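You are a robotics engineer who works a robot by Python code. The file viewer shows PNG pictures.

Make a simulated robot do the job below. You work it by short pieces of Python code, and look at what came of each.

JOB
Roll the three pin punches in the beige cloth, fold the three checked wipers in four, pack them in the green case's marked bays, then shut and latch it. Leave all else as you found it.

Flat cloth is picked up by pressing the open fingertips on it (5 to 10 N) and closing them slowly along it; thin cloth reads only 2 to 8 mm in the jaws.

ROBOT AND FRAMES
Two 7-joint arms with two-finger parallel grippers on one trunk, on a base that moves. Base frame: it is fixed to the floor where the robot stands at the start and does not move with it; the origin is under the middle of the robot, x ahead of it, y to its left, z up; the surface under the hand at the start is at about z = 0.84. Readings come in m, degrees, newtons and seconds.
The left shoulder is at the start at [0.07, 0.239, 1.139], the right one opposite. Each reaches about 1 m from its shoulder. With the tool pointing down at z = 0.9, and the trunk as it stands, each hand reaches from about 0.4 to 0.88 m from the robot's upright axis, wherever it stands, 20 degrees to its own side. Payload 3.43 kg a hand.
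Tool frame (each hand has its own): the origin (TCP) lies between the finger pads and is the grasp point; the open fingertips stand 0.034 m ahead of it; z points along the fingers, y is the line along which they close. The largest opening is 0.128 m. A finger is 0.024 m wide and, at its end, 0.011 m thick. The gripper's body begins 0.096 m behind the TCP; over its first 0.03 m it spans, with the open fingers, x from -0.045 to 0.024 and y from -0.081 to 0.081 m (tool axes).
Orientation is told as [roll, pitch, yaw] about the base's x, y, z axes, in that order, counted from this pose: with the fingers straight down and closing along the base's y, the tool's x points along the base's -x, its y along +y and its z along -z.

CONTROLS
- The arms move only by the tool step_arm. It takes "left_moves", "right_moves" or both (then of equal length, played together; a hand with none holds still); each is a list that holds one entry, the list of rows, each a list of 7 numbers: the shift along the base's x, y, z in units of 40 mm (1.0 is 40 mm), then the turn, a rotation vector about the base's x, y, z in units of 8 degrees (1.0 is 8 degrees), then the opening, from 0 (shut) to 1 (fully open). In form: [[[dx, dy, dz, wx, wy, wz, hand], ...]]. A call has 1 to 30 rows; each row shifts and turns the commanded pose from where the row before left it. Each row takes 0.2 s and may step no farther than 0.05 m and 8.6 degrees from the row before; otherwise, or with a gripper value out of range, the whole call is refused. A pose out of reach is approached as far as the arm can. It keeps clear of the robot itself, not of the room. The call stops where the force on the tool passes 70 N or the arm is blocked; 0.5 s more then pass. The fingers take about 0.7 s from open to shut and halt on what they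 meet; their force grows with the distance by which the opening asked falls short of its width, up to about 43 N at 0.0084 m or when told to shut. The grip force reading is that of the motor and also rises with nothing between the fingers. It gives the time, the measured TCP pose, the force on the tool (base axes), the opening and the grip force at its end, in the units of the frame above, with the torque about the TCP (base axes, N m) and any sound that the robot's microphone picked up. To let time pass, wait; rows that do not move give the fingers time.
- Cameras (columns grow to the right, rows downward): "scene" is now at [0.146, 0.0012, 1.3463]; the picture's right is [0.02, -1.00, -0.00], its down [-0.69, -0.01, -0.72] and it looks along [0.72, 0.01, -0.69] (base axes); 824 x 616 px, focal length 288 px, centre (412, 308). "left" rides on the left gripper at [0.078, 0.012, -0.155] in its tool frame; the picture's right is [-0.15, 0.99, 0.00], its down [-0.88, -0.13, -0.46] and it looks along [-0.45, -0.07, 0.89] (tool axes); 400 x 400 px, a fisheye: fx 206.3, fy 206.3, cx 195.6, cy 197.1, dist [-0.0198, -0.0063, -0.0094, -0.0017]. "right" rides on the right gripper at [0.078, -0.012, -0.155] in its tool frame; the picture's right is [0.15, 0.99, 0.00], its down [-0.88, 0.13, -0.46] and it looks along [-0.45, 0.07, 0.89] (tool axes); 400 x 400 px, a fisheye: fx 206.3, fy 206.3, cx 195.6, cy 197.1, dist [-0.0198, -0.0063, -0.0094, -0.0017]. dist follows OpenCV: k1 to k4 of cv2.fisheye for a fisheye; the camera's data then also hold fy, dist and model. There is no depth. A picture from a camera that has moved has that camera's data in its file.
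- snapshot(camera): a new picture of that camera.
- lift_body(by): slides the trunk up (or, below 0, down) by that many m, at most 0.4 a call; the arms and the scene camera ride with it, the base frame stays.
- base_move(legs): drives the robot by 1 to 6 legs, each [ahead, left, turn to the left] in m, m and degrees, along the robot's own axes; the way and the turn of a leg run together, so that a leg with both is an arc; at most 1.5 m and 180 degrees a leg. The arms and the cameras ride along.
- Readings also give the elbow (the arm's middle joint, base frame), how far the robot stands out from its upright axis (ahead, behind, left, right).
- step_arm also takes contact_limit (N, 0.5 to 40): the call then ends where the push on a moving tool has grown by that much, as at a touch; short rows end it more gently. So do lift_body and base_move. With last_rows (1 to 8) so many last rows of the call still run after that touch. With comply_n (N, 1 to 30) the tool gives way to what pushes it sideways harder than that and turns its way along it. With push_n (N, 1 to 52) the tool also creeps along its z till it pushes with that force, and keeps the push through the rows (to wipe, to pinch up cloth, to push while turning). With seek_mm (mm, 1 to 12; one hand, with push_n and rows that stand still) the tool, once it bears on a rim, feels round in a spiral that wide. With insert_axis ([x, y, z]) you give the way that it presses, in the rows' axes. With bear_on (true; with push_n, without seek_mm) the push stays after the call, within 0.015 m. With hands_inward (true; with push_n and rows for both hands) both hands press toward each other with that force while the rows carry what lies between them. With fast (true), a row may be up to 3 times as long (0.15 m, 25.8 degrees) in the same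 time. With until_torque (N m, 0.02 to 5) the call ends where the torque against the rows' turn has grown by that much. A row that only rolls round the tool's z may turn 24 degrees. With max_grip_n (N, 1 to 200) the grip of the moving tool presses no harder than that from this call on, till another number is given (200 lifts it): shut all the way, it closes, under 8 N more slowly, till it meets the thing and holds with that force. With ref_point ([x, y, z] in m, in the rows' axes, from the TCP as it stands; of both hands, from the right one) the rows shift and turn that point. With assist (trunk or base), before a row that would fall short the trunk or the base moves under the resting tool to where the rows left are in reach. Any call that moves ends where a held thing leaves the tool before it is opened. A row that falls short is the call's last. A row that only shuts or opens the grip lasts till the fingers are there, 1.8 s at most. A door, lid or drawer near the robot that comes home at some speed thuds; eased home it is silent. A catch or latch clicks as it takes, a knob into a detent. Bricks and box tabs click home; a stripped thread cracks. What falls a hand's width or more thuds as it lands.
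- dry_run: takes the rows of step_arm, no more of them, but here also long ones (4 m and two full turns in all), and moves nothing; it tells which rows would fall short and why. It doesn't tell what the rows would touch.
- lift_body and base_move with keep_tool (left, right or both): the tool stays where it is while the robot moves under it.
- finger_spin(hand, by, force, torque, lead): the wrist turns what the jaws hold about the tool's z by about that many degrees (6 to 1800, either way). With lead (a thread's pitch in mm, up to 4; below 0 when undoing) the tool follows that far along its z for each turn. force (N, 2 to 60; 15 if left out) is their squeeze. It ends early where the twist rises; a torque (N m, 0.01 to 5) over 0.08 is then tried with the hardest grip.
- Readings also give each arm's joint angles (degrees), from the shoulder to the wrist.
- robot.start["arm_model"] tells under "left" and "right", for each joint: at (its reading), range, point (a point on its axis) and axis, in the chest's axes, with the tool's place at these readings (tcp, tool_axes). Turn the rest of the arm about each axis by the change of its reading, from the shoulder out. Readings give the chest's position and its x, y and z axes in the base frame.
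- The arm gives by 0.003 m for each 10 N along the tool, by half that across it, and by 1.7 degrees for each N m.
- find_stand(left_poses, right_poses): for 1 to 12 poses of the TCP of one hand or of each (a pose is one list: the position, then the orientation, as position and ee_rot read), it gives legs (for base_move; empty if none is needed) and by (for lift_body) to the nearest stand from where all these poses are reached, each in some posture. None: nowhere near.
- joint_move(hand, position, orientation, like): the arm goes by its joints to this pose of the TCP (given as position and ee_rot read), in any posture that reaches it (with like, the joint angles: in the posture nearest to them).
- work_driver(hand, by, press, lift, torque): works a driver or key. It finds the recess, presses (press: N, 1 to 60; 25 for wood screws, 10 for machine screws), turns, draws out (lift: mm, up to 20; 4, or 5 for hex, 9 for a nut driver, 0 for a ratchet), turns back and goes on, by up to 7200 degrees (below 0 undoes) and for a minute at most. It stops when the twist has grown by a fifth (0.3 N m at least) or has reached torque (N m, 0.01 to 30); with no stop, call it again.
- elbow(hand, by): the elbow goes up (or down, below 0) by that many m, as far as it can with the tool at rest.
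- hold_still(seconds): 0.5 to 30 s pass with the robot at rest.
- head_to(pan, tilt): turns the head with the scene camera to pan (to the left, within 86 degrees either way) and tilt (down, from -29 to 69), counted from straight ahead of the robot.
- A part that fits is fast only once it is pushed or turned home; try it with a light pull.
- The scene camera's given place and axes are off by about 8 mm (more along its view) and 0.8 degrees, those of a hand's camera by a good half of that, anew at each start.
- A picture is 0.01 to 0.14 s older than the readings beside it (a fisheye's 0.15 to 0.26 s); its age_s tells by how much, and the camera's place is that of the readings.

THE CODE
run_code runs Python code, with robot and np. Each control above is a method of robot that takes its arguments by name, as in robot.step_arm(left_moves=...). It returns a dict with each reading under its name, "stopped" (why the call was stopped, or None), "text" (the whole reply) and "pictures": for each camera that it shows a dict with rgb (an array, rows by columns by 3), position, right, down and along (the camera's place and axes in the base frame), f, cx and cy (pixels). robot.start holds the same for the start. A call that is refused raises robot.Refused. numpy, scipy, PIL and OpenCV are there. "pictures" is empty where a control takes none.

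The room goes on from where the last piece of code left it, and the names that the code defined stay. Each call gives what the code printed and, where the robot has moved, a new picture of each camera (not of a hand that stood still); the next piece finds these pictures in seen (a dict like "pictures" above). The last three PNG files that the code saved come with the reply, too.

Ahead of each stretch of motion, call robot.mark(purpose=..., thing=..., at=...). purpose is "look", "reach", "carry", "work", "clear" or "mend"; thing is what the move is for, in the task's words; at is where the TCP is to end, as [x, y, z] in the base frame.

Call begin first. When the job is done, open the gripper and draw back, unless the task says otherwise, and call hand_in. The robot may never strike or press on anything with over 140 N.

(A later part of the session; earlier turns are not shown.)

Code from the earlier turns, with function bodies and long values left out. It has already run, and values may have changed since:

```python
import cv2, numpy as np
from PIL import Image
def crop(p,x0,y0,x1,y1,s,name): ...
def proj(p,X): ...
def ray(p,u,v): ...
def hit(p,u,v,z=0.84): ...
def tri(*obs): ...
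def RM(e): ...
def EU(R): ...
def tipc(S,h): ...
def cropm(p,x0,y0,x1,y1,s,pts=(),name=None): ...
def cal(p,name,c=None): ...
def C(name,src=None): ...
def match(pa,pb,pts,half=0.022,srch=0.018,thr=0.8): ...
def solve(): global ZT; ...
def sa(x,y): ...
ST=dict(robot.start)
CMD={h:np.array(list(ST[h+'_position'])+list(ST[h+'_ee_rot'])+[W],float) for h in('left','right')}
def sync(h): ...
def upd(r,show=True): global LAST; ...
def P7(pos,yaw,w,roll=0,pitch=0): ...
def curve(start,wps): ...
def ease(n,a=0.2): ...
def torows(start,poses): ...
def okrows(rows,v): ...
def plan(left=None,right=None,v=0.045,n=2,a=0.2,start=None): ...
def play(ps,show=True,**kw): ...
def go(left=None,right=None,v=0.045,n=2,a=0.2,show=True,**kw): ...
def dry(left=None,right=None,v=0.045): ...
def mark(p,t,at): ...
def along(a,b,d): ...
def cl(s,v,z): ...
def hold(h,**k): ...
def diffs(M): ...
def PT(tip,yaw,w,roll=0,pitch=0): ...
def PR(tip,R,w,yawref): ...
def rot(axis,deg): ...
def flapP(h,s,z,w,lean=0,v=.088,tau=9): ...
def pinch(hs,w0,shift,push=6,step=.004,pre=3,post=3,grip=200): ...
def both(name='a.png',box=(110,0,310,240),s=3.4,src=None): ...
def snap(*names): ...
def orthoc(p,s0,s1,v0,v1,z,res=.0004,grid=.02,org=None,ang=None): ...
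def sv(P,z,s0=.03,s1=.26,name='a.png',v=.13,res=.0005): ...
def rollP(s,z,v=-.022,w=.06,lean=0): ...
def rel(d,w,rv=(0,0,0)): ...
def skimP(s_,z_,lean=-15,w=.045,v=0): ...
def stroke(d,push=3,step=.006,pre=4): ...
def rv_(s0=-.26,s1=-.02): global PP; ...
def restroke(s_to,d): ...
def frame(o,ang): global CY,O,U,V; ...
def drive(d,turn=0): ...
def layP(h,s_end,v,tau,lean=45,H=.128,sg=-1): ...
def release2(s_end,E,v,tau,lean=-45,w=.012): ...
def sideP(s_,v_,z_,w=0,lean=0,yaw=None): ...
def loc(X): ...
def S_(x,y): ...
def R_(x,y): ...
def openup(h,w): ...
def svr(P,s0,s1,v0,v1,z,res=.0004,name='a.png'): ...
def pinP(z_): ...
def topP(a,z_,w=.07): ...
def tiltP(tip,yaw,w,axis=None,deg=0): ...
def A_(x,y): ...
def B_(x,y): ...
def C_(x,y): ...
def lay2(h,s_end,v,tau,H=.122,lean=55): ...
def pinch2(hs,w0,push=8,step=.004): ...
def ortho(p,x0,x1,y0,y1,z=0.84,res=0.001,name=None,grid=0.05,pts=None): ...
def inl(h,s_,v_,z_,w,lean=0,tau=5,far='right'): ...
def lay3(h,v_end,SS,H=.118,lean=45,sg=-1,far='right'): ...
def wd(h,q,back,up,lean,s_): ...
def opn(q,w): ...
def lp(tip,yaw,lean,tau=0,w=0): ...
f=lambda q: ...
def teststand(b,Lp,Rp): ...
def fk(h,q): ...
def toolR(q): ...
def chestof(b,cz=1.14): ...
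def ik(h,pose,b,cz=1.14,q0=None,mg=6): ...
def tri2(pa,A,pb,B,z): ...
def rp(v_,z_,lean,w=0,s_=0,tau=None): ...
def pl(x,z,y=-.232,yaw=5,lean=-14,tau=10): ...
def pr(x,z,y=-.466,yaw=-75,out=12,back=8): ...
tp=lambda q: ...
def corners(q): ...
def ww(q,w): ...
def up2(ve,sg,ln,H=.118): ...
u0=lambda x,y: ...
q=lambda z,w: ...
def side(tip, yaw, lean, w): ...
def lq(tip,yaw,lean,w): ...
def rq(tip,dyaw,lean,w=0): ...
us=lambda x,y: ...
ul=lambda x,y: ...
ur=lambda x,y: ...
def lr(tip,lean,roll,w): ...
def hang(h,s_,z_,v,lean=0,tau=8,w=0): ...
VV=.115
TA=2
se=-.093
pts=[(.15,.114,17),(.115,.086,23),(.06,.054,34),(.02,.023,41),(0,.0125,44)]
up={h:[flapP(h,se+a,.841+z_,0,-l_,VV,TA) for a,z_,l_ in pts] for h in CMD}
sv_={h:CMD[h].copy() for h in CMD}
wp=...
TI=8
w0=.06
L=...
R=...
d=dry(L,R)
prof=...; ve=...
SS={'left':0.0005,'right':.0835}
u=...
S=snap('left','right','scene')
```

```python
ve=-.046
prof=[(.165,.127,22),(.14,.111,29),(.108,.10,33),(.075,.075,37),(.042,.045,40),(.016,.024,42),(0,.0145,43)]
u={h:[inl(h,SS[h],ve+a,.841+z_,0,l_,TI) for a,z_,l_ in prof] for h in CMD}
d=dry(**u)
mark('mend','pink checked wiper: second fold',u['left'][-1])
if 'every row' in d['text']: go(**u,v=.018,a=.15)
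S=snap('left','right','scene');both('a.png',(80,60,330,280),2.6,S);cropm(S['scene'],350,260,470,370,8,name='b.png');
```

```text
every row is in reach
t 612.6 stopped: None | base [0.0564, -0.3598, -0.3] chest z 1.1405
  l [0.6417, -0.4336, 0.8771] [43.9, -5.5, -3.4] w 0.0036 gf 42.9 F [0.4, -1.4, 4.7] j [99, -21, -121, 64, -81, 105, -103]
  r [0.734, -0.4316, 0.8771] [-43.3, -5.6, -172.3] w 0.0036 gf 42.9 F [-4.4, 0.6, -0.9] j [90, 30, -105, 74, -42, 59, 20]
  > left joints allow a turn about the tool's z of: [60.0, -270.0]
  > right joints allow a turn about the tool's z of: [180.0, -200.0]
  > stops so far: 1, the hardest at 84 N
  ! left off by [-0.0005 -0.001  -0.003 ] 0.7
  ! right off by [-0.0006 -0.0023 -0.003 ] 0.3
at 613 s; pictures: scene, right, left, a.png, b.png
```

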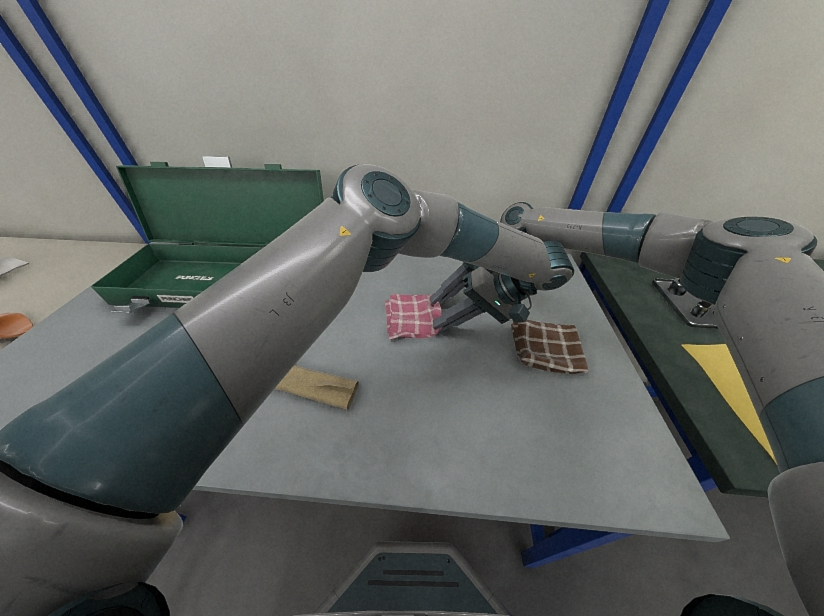

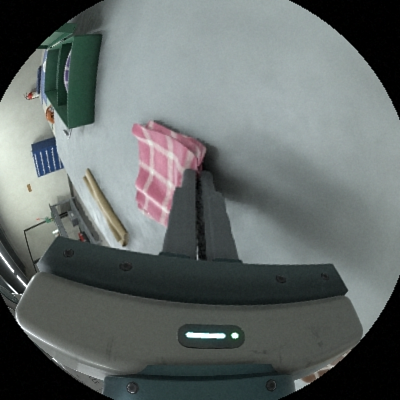

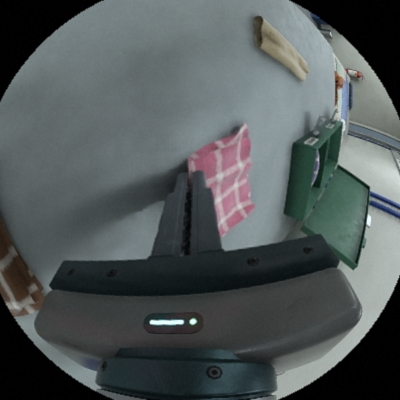

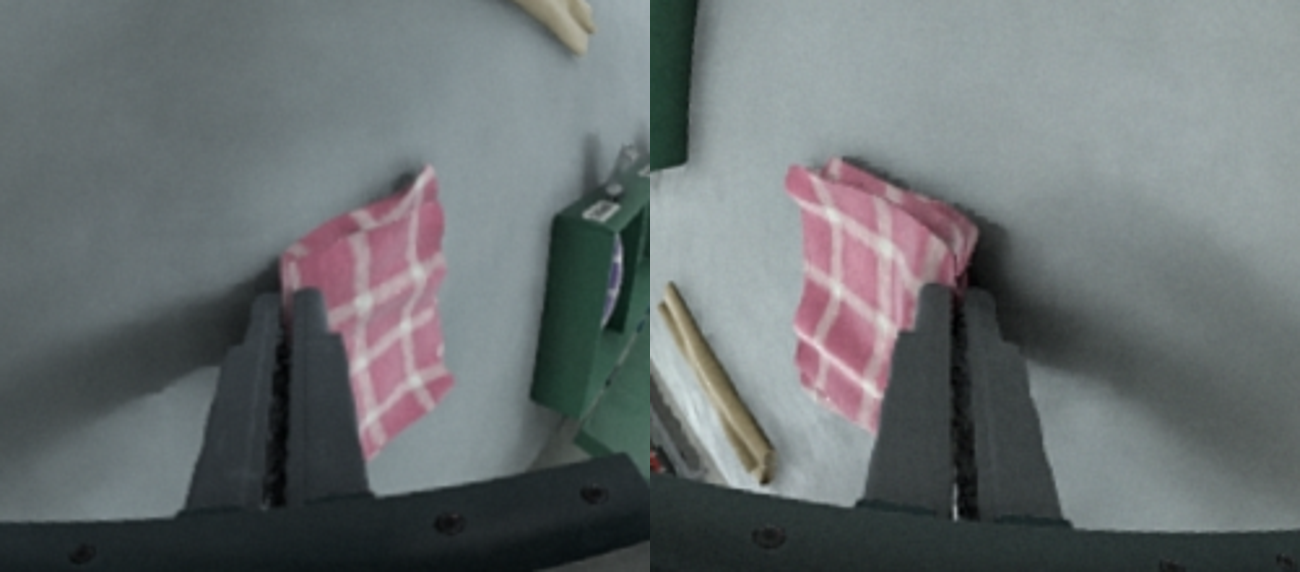

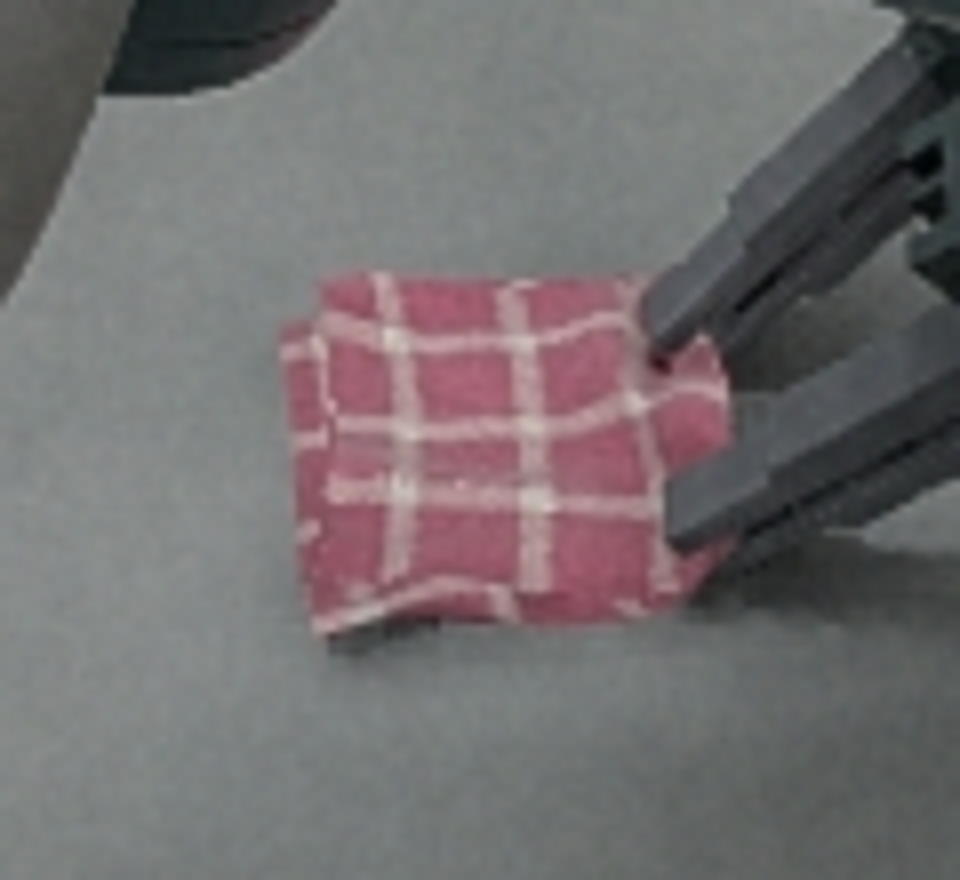

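```python
g=inl('left',.040,ve+.001,.856,0,43,20)
q1=opn(inl('left',.0005,ve-.002,.8555,0,43,8),.026)
q2=opn(inl('left',.006,ve-.013,.857,0,42,14),.03)
q3=opn(inl('left',.036,ve-.012,.858,0,42,20),.03)
q4=opn(g,.028)
d=dry(left=[q1,q2,q3,q4,g])
if 'every row' in d['text']:
    mark('reach','pink checked wiper',g)
    go(left=[q1],n=3,a=0,show=False)
    go(left=[q2,q3,q4],v=.012,n=6)
    S=snap('left','right','scene');both('a.png',(100,60,320,280),3,S);cropm(S['scene'],370,270,470,360,9,name='b.png');
```

```text
every row is in reach
  ! left off by [-0.0004  0.0006 -0.0039] 0.5
t 616.4 stopped: None | base [0.0564, -0.3599, -0.3] chest z 1.1403
  l [0.6741, -0.419, 0.8851] [45.1, -14.1, -11.8] w 0.0292 gf 0.4 F [-0.7, -4.6, 2.2] j [102, -18, -124, 72, -90, 100, -101]
  r [0.7343, -0.4316, 0.8769] [-43.4, -5.6, -172.4] w 0.0036 gf 42.9 F [-3.6, 0.8, -0.3] j [90, 30, -105, 74, -42, 59, 20]
  > left joints allow a turn about the tool's z of: [70.0, -270.0]
  > stops so far: 1, the hardest at 84 N
  ! left off by [-0.0002  0.     -0.0038] 0.5
at 616 s; pictures: scene, left, a.png, b.png
```

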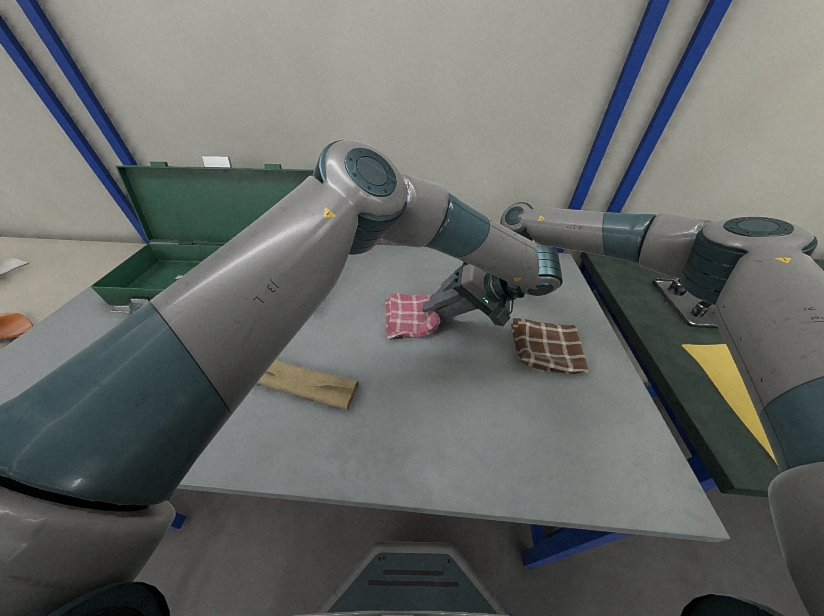

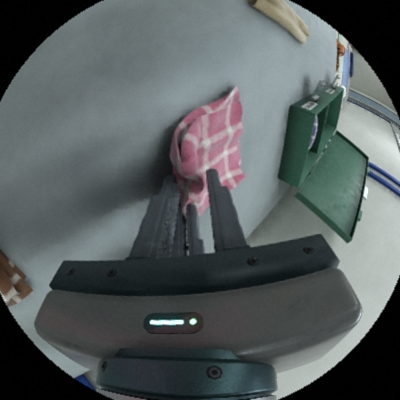

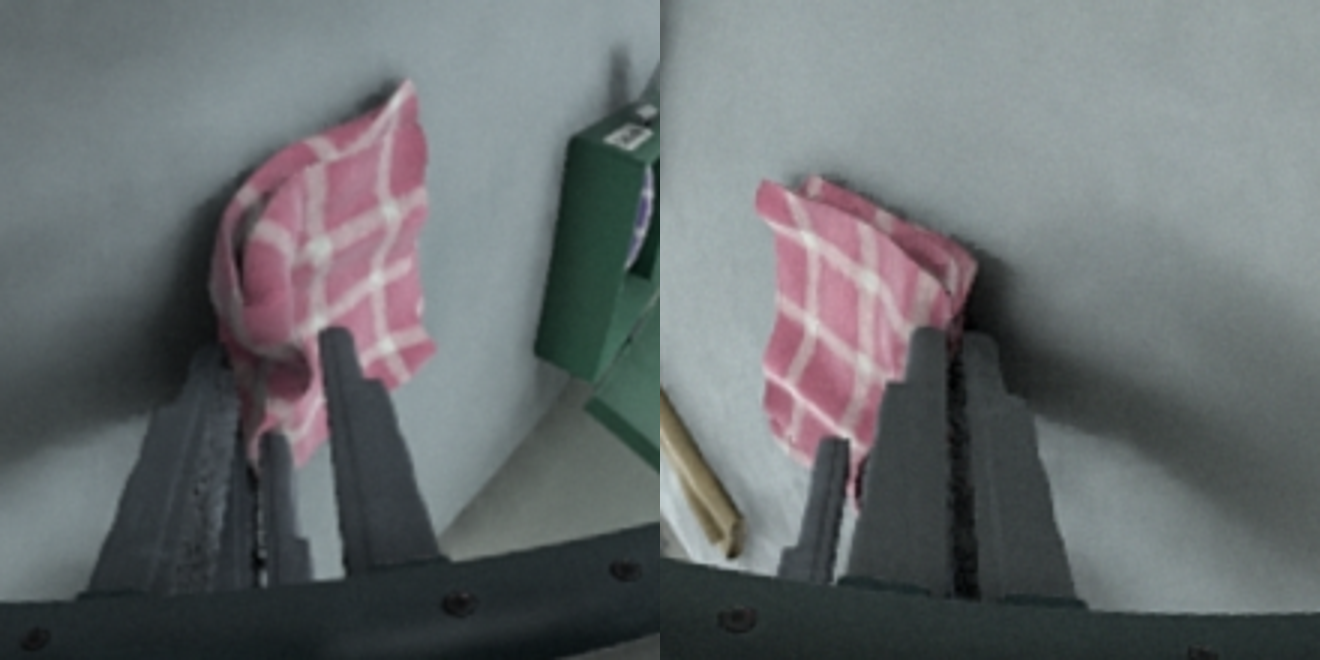

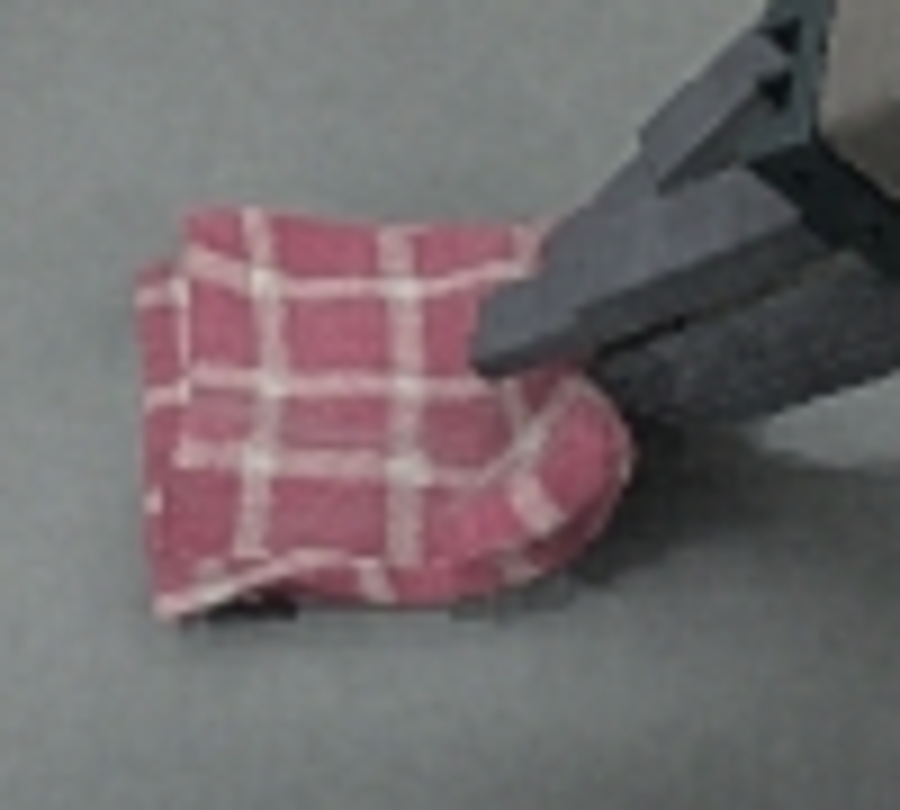

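```python
import inspect
pics=snap('scene','left','right')
Image.fromarray(np.hstack([cropm(pics[h],60,0,360,300,3) for h in('left','right')])).save('a.png')
Image.fromarray(np.asarray(pics['scene']['rgb']).astype(np.uint8)).resize((1648,1232),Image.BICUBIC).save('b.png')
print(ST)
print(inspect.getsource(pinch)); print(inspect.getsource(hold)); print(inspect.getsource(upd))
```

```text
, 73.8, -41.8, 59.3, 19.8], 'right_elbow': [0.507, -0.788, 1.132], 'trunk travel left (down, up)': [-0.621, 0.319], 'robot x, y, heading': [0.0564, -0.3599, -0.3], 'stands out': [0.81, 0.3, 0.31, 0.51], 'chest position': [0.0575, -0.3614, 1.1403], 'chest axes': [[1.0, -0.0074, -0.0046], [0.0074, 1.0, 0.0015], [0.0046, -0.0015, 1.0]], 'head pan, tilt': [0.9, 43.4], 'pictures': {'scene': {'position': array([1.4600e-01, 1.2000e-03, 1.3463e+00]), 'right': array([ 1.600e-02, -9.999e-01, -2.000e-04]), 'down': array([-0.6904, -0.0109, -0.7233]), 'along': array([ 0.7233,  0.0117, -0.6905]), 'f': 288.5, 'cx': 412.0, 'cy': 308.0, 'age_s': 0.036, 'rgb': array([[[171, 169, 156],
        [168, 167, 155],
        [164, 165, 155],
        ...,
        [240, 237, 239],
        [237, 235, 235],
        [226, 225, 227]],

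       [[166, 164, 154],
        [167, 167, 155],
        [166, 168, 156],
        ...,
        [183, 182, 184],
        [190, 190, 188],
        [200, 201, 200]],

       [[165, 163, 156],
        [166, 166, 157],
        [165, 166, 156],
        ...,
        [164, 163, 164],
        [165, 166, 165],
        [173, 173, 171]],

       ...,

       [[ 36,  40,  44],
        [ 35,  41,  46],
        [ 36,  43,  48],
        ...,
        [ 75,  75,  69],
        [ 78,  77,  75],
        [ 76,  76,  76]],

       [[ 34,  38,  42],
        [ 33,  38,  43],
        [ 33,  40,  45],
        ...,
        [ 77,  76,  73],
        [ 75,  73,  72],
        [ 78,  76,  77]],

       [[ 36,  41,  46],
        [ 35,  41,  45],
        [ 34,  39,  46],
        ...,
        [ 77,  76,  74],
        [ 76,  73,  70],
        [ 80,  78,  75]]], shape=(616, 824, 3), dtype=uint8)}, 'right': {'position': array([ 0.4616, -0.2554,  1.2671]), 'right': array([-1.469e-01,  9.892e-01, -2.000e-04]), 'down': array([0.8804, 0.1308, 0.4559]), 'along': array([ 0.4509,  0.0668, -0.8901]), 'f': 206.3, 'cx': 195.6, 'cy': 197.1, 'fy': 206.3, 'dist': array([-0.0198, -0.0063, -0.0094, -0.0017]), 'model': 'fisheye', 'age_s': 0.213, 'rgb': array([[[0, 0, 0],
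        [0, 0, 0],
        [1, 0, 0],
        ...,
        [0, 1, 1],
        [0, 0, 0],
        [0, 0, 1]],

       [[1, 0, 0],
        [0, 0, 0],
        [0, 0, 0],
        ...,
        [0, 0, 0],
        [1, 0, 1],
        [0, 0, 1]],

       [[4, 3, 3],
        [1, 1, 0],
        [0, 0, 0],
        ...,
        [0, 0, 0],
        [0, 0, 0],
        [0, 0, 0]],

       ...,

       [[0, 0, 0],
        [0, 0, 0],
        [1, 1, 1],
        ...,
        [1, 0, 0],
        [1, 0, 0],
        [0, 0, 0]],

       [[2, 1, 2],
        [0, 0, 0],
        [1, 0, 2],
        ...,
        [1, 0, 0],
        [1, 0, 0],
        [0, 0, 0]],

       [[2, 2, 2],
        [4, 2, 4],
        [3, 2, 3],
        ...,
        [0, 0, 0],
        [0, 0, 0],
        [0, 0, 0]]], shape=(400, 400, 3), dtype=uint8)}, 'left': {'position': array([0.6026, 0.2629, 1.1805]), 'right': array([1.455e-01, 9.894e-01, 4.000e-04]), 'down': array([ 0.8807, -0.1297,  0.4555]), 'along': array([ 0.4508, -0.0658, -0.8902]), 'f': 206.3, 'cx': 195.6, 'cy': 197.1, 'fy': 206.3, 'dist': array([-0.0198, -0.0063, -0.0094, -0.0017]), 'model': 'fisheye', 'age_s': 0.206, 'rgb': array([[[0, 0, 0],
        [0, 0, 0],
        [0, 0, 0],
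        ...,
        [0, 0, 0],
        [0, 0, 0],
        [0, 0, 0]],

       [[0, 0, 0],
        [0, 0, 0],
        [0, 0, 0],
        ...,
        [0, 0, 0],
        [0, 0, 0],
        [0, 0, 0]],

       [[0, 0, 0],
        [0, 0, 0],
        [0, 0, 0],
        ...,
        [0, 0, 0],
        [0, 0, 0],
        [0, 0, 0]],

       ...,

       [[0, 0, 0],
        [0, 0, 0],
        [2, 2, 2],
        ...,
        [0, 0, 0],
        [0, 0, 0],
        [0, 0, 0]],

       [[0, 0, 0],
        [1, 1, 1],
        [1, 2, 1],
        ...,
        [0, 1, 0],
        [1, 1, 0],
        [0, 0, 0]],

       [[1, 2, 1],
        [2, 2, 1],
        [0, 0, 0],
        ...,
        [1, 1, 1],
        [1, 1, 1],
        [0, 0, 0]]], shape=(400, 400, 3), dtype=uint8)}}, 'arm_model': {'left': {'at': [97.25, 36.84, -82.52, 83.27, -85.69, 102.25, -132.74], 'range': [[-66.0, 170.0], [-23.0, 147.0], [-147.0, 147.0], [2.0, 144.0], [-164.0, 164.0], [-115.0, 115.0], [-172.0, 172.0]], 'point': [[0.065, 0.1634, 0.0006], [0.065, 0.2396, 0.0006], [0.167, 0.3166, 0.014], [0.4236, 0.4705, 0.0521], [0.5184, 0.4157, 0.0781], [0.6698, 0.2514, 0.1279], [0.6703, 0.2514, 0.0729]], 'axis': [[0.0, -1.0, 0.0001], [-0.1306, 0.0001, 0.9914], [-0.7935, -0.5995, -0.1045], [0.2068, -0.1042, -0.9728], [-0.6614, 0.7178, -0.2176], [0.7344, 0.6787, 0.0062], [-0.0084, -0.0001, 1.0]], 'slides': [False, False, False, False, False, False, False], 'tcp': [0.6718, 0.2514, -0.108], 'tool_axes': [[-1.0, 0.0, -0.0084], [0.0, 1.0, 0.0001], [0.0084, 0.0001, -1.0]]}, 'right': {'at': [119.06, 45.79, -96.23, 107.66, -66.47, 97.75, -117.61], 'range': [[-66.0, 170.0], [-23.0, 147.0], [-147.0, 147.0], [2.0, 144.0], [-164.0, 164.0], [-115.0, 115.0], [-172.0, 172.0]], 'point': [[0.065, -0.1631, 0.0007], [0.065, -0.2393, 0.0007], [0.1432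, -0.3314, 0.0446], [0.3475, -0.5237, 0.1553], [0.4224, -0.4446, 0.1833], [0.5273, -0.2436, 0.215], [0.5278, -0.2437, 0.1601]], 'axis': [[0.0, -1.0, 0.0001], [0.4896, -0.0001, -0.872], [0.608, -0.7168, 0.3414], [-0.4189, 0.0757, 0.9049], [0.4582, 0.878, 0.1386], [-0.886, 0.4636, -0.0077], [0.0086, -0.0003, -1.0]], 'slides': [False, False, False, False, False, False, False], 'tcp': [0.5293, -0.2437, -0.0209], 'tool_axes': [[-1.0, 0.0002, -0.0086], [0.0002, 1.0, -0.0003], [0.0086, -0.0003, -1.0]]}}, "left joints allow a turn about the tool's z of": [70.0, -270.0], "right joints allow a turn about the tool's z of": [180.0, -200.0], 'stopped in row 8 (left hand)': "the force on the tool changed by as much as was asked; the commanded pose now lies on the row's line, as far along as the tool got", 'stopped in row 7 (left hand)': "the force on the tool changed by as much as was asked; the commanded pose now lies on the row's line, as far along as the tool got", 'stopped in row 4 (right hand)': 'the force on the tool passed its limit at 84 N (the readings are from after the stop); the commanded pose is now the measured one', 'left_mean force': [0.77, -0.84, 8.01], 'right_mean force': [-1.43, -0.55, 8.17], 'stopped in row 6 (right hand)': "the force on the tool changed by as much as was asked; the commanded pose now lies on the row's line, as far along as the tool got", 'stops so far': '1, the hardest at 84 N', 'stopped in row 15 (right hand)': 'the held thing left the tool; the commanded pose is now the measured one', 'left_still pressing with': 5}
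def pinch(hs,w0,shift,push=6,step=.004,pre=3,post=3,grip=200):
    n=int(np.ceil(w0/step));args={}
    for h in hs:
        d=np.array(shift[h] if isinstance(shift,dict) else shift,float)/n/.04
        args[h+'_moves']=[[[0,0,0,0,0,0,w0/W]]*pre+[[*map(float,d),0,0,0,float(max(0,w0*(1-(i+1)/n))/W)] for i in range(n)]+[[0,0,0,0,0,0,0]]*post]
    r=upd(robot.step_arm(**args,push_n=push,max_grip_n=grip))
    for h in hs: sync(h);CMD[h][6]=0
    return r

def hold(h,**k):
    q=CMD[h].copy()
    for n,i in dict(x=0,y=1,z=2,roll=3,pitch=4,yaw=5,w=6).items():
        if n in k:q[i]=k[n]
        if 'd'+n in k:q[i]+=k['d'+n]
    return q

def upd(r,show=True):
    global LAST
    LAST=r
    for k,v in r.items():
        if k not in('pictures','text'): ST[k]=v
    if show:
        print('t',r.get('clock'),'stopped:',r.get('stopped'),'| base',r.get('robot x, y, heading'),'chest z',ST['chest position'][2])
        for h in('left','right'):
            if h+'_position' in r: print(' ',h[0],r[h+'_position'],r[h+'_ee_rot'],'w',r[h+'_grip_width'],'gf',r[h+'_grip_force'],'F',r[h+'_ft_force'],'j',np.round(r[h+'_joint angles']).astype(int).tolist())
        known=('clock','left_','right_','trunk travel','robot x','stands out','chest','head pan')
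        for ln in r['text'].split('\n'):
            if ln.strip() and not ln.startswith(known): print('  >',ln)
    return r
at 616 s; pictures: a.png, b.png
```

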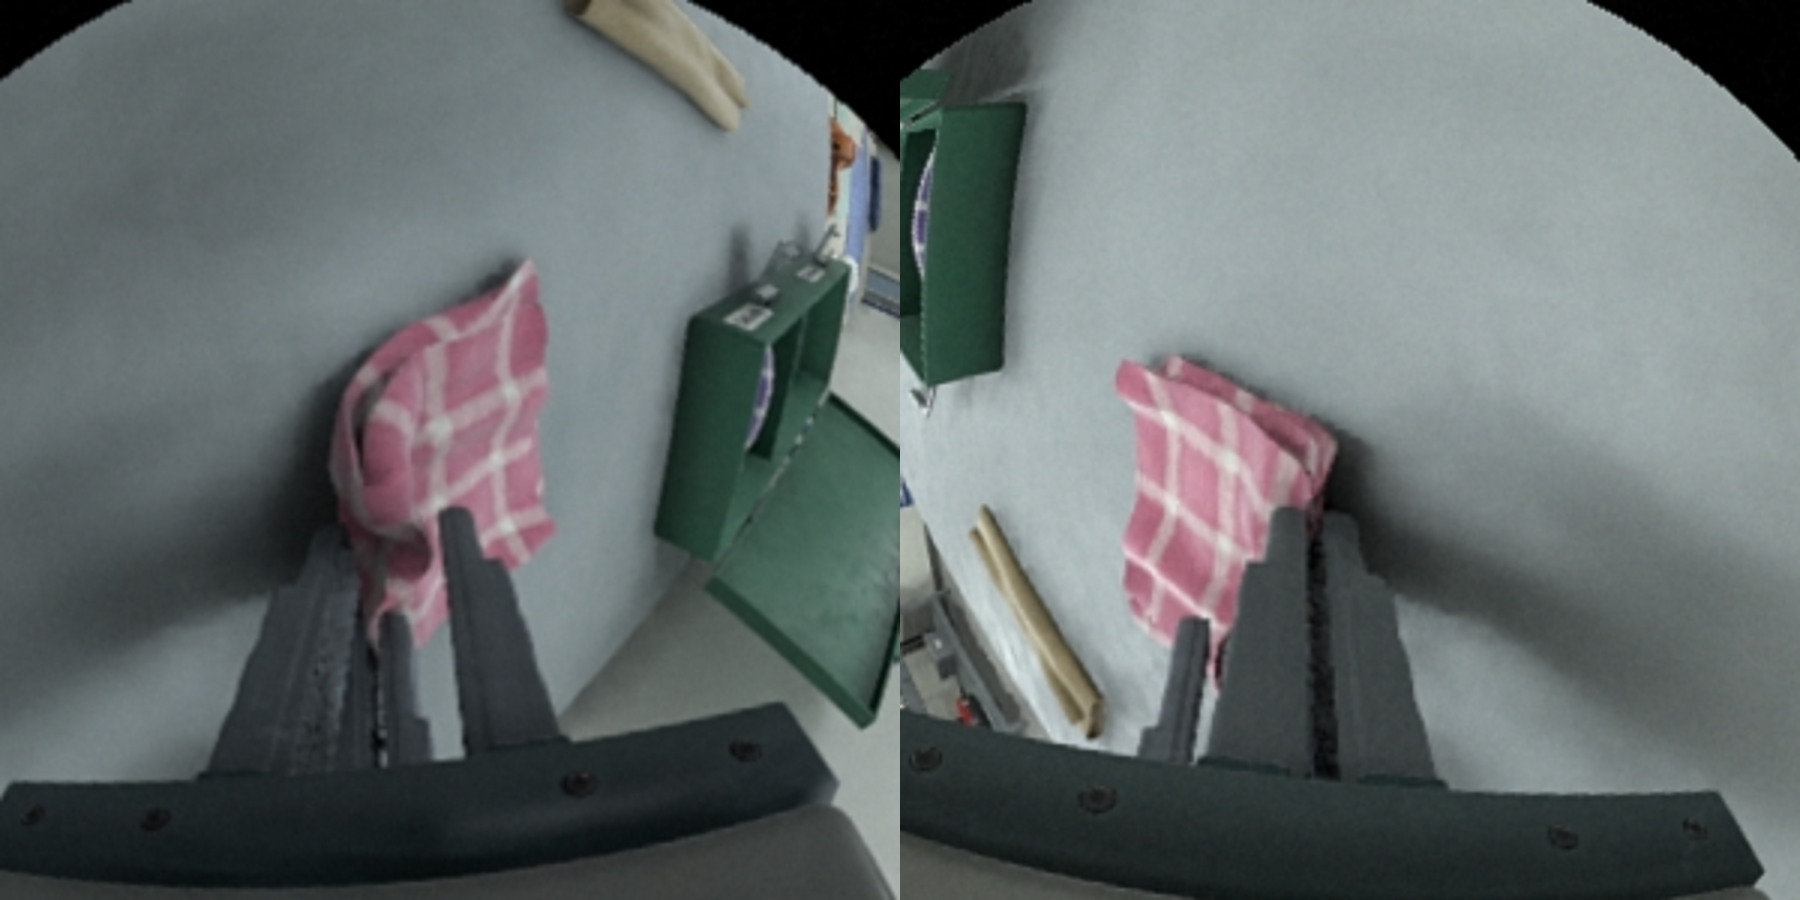

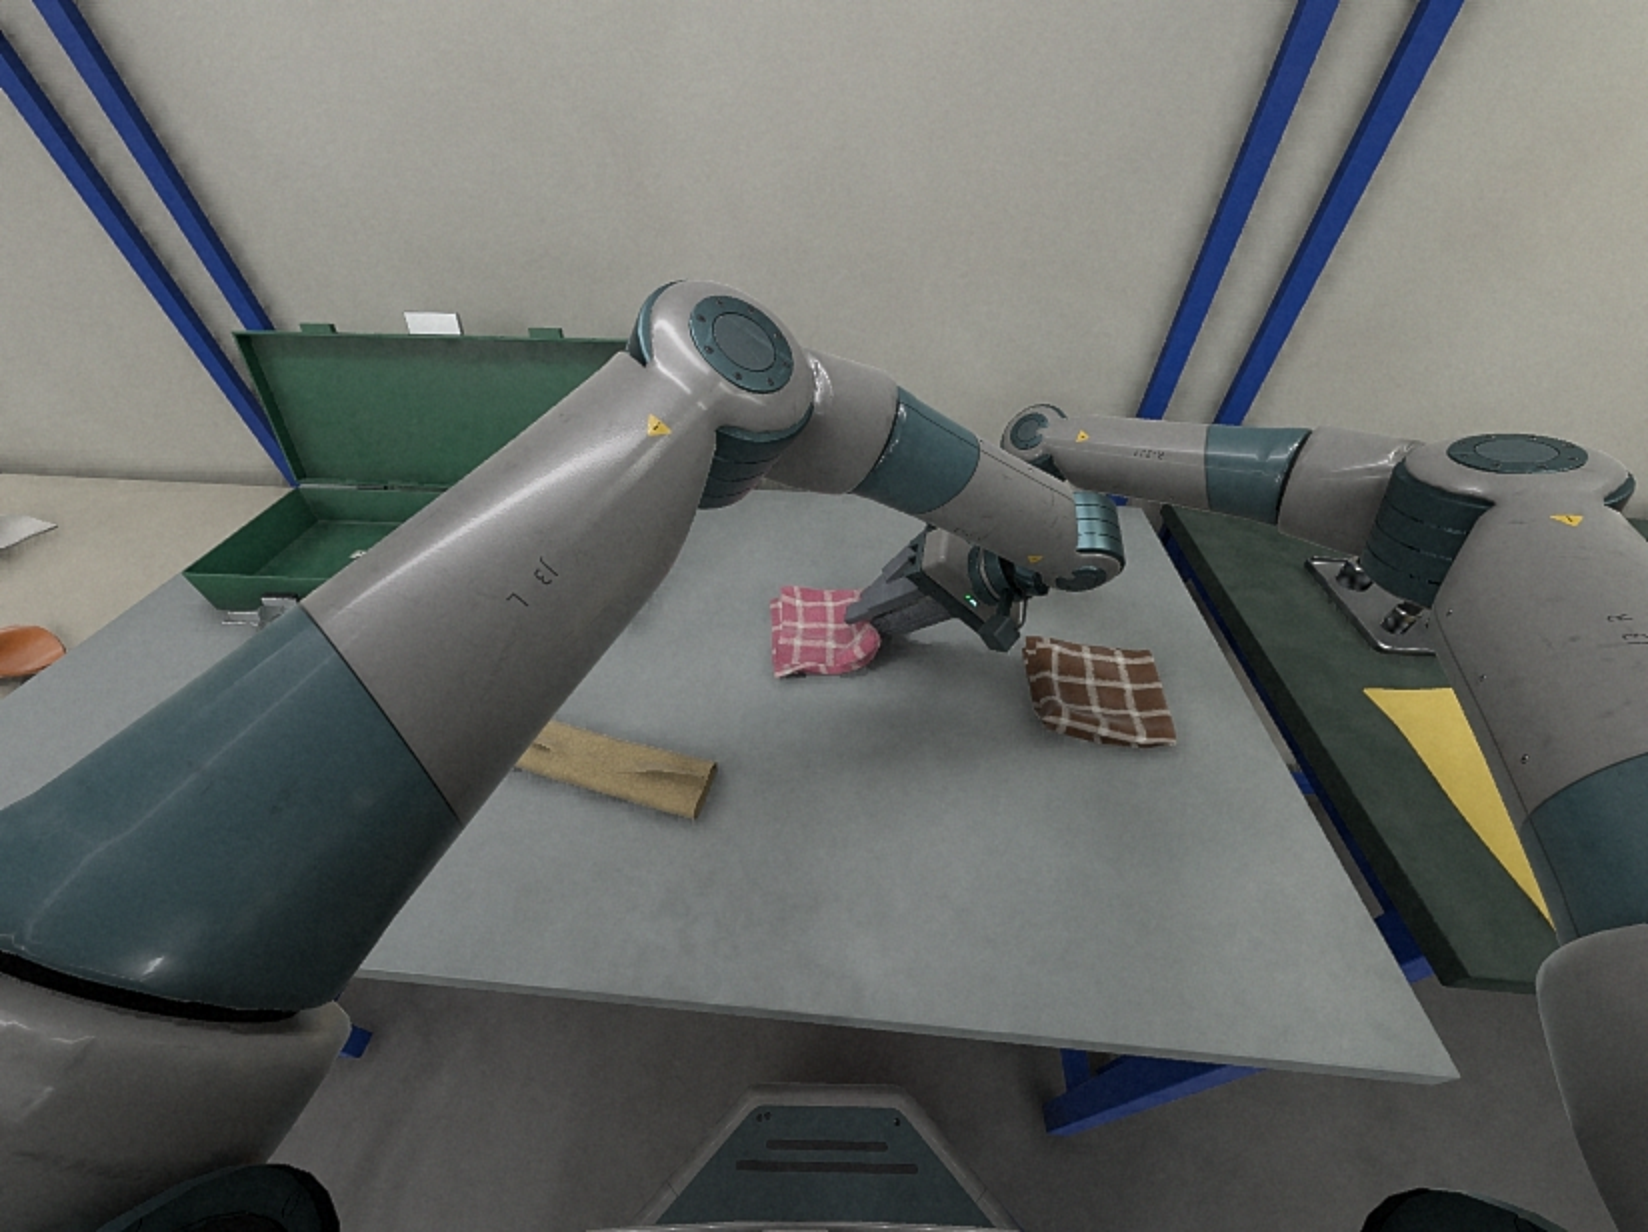

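```python
g2=g.copy();g2[:3]+=RM(g[3:6])[:,2]*.003
print(tp(g2))
mark('reach','pink wiper',g2)
go(left=[g2],n=5,a=0)
both(box=(90,40,310,280),s=4)
```

```text
[ 0.68650445 -0.40511936  0.85393826]
t 617.5 stopped: None | base [0.0564, -0.3598, -0.3] chest z 1.1405
  l [0.6755, -0.4253, 0.8764] [45.4, -14.4, -11.9] w 0.0079 gf 11.6 F [-1.3, -1.1, 6.9] j [101, -20, -124, 70, -90, 99, -101]
  r [0.7342, -0.4318, 0.8768] [-43.3, -5.5, -172.4] w 0.0036 gf 43.2 F [-2.5, 0.5, -1.2] j [90, 30, -105, 74, -42, 59, 20]
  > left joints allow a turn about the tool's z of: [70.0, -270.0]
  > stops so far: 1, the hardest at 84 N
at 618 s; pictures: scene, left, a.png
```

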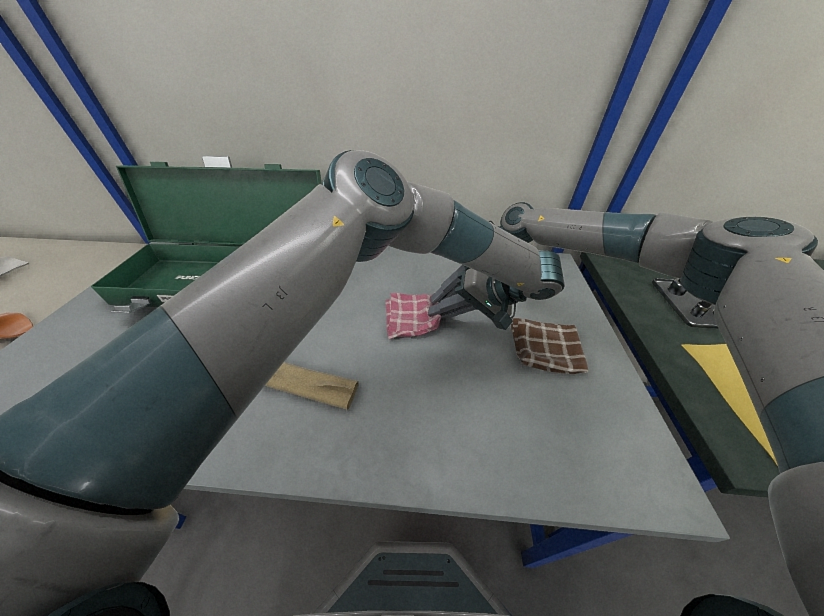

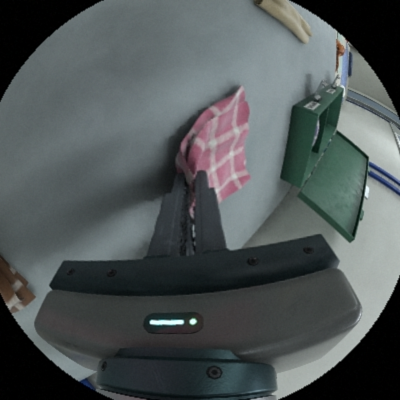

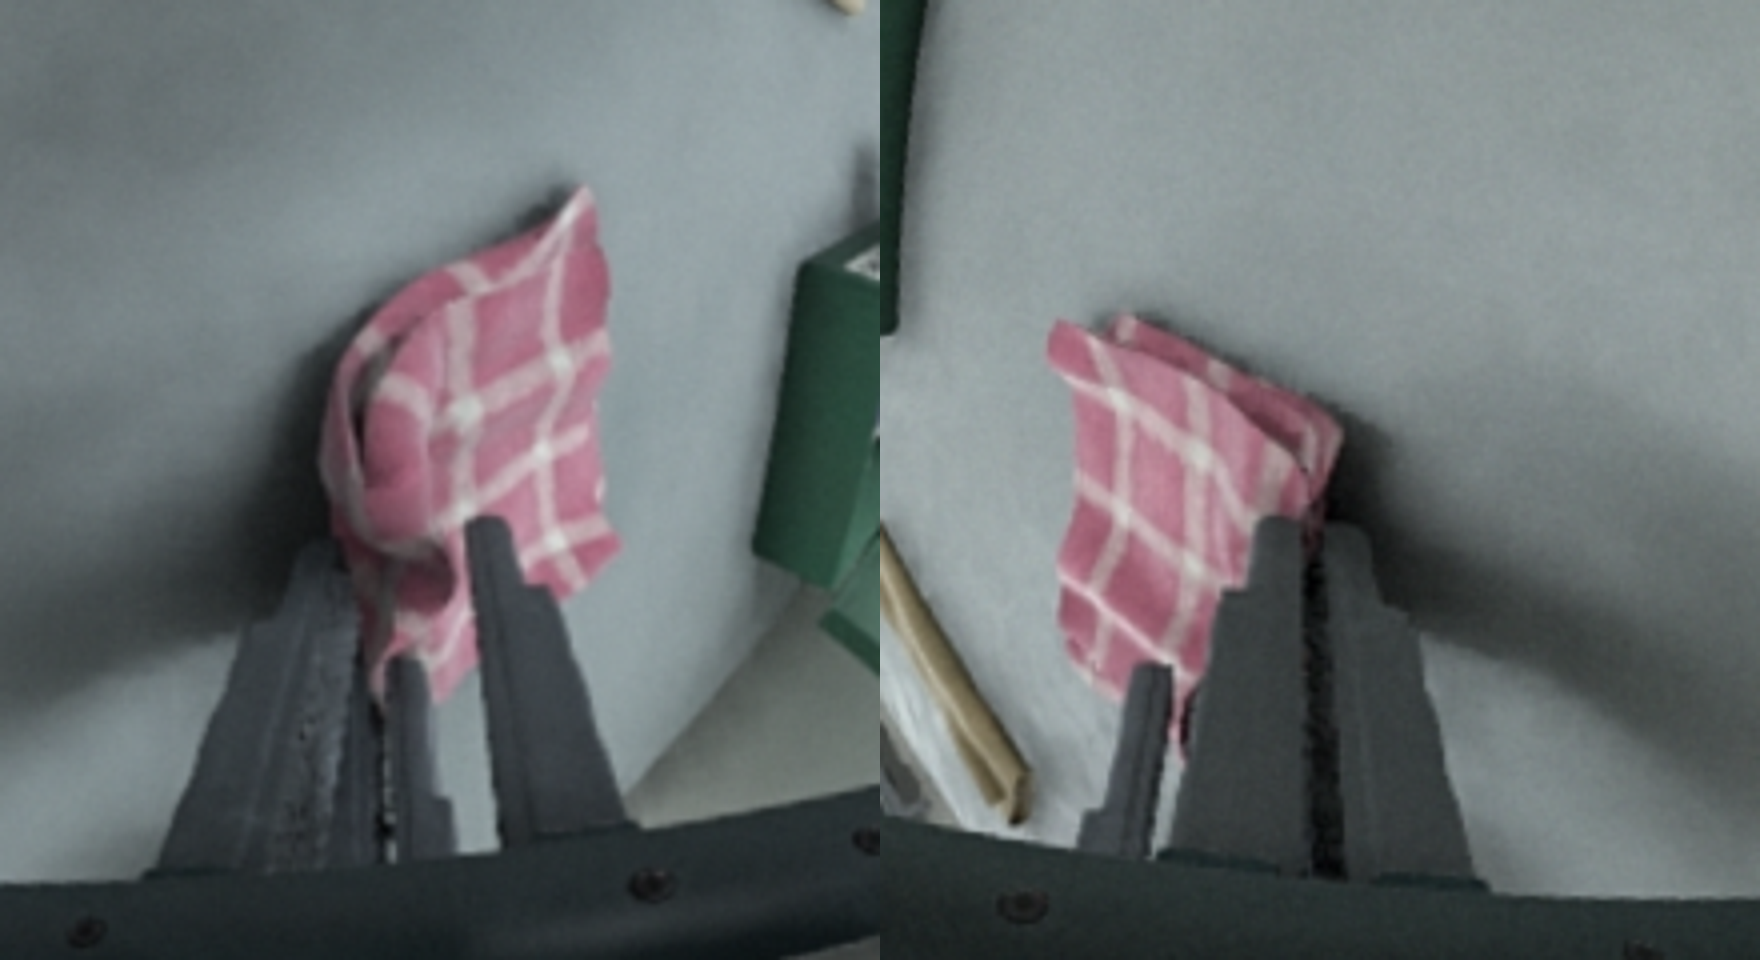

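```python
r=upd(robot.hold_still(seconds=.5))
pics=snap('left','right');both(box=(90,40,310,280),s=4,src=pics)
```

```text
t 618.2 stopped: None | base [0.0564, -0.3598, -0.3] chest z 1.1404
  l [0.6755, -0.4256, 0.8763] [45.7, -14.5, -12.0] w 0.0079 gf 11.3 F [-1.5, -0.7, 8.3] j [101, -20, -124, 70, -90, 100, -101]
  r [0.7342, -0.4319, 0.8766] [-43.3, -5.5, -172.4] w 0.0036 gf 42.6 F [-2.9, 0.5, -0.7] j [90, 30, -105, 74, -42, 59, 20]
  > stops so far: 1, the hardest at 84 N
at 618 s; pictures: scene, a.png
```

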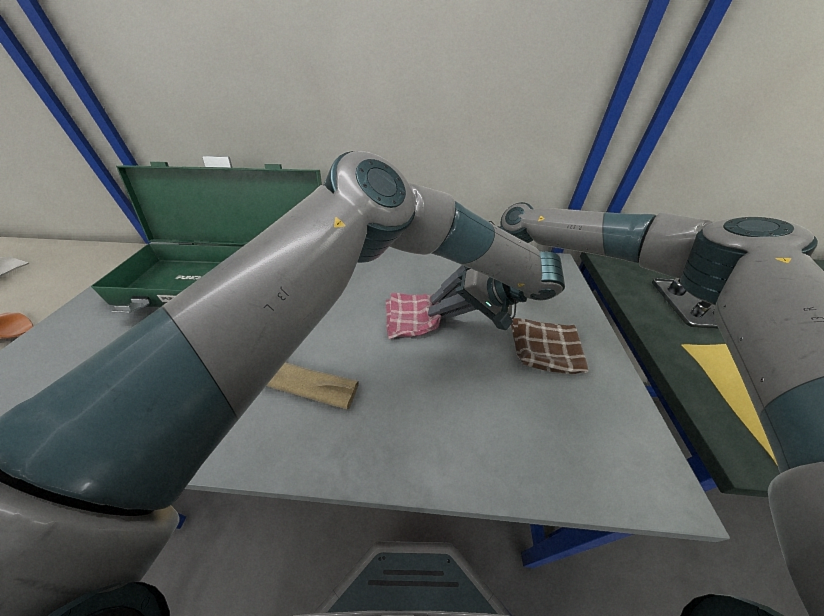

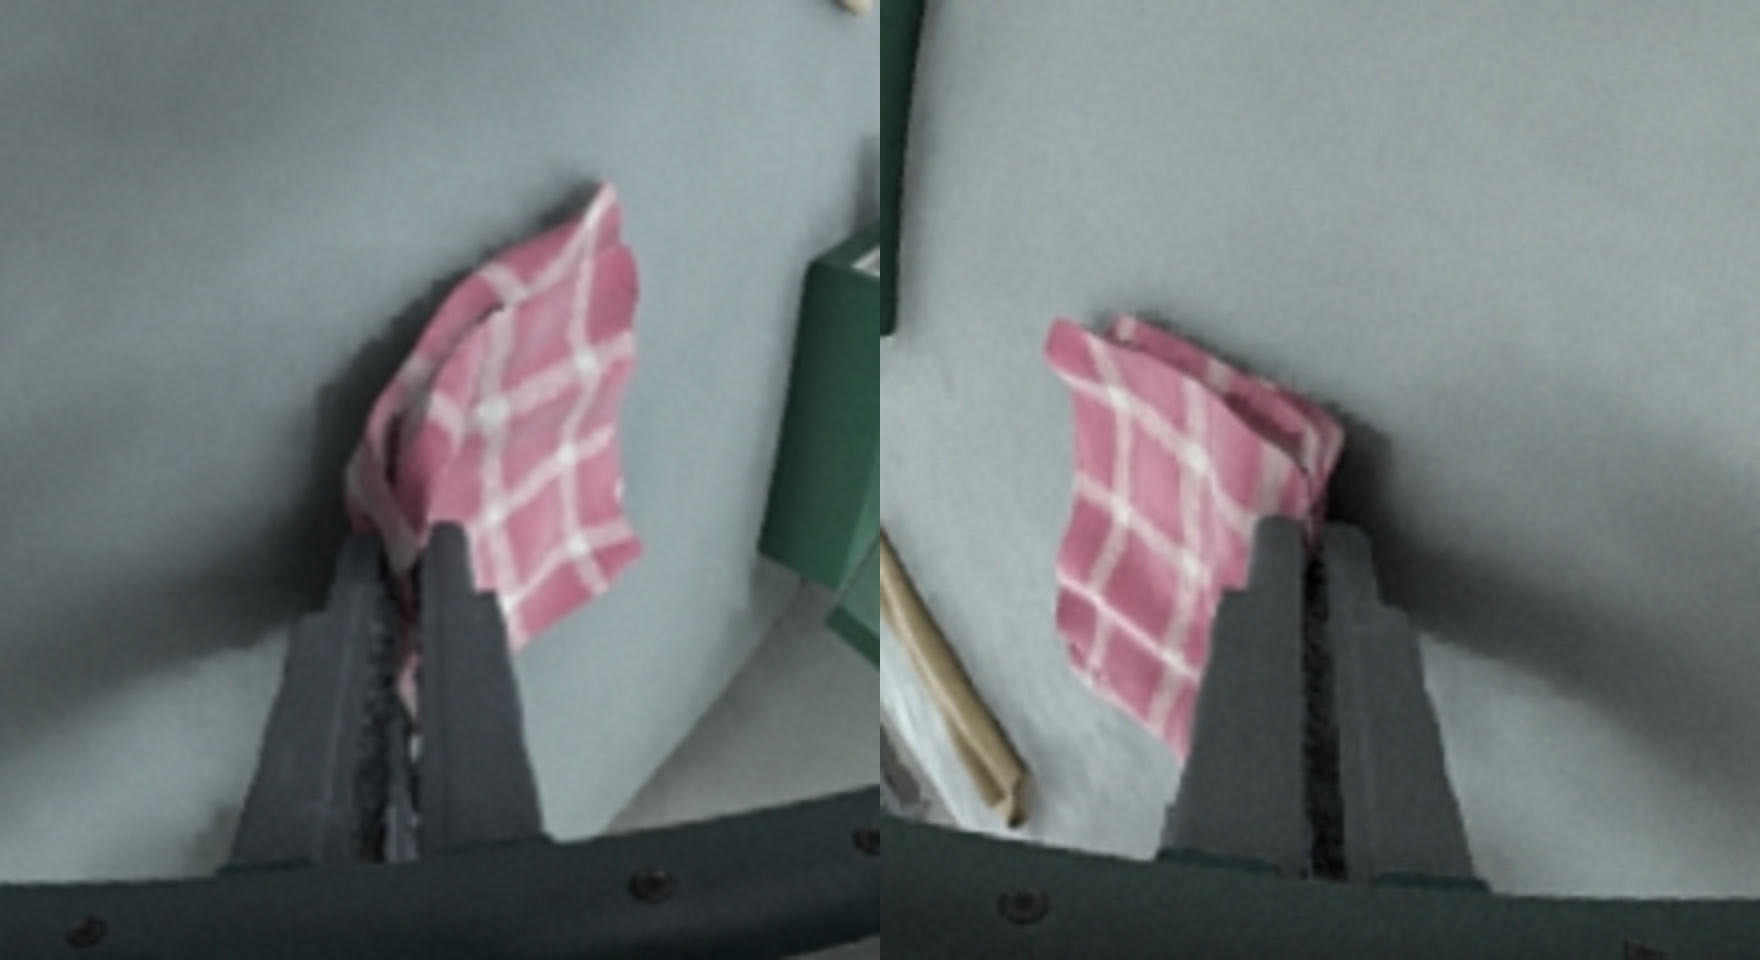

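```python
import linecache
ks=sorted([k for k in linecache.cache if k.startswith('code')],key=lambda k:int(k[4:]))
print(CMD['left'])
r=upd(robot.step_arm(left_moves=[[[0,0,0,0,0,0,0]]*2],max_grip_n=200))
pics=snap('left','right');both(box=(90,40,310,280),s=4,src=pics)
```

```text
[  0.67564329  -0.42730146   0.87730468  44.78034466 -14.48566058
 -11.9405994    0.        ]
t 618.7 stopped: None | base [0.0564, -0.3598, -0.3] chest z 1.1404
  l [0.6755, -0.4256, 0.8763] [45.7, -14.5, -12.0] w 0.0079 gf 11.2 F [-1.3, -0.4, 8.3] j [101, -20, -124, 70, -90, 100, -101]
  r [0.7342, -0.4319, 0.8766] [-43.3, -5.5, -172.4] w 0.0036 gf 43.3 F [-2.5, 0.3, -0.8] j [90, 30, -105, 74, -42, 59, 20]
  > left joints allow a turn about the tool's z of: [70.0, -270.0]
  > stops so far: 1, the hardest at 84 N
at 619 s; pictures: scene, a.png
```

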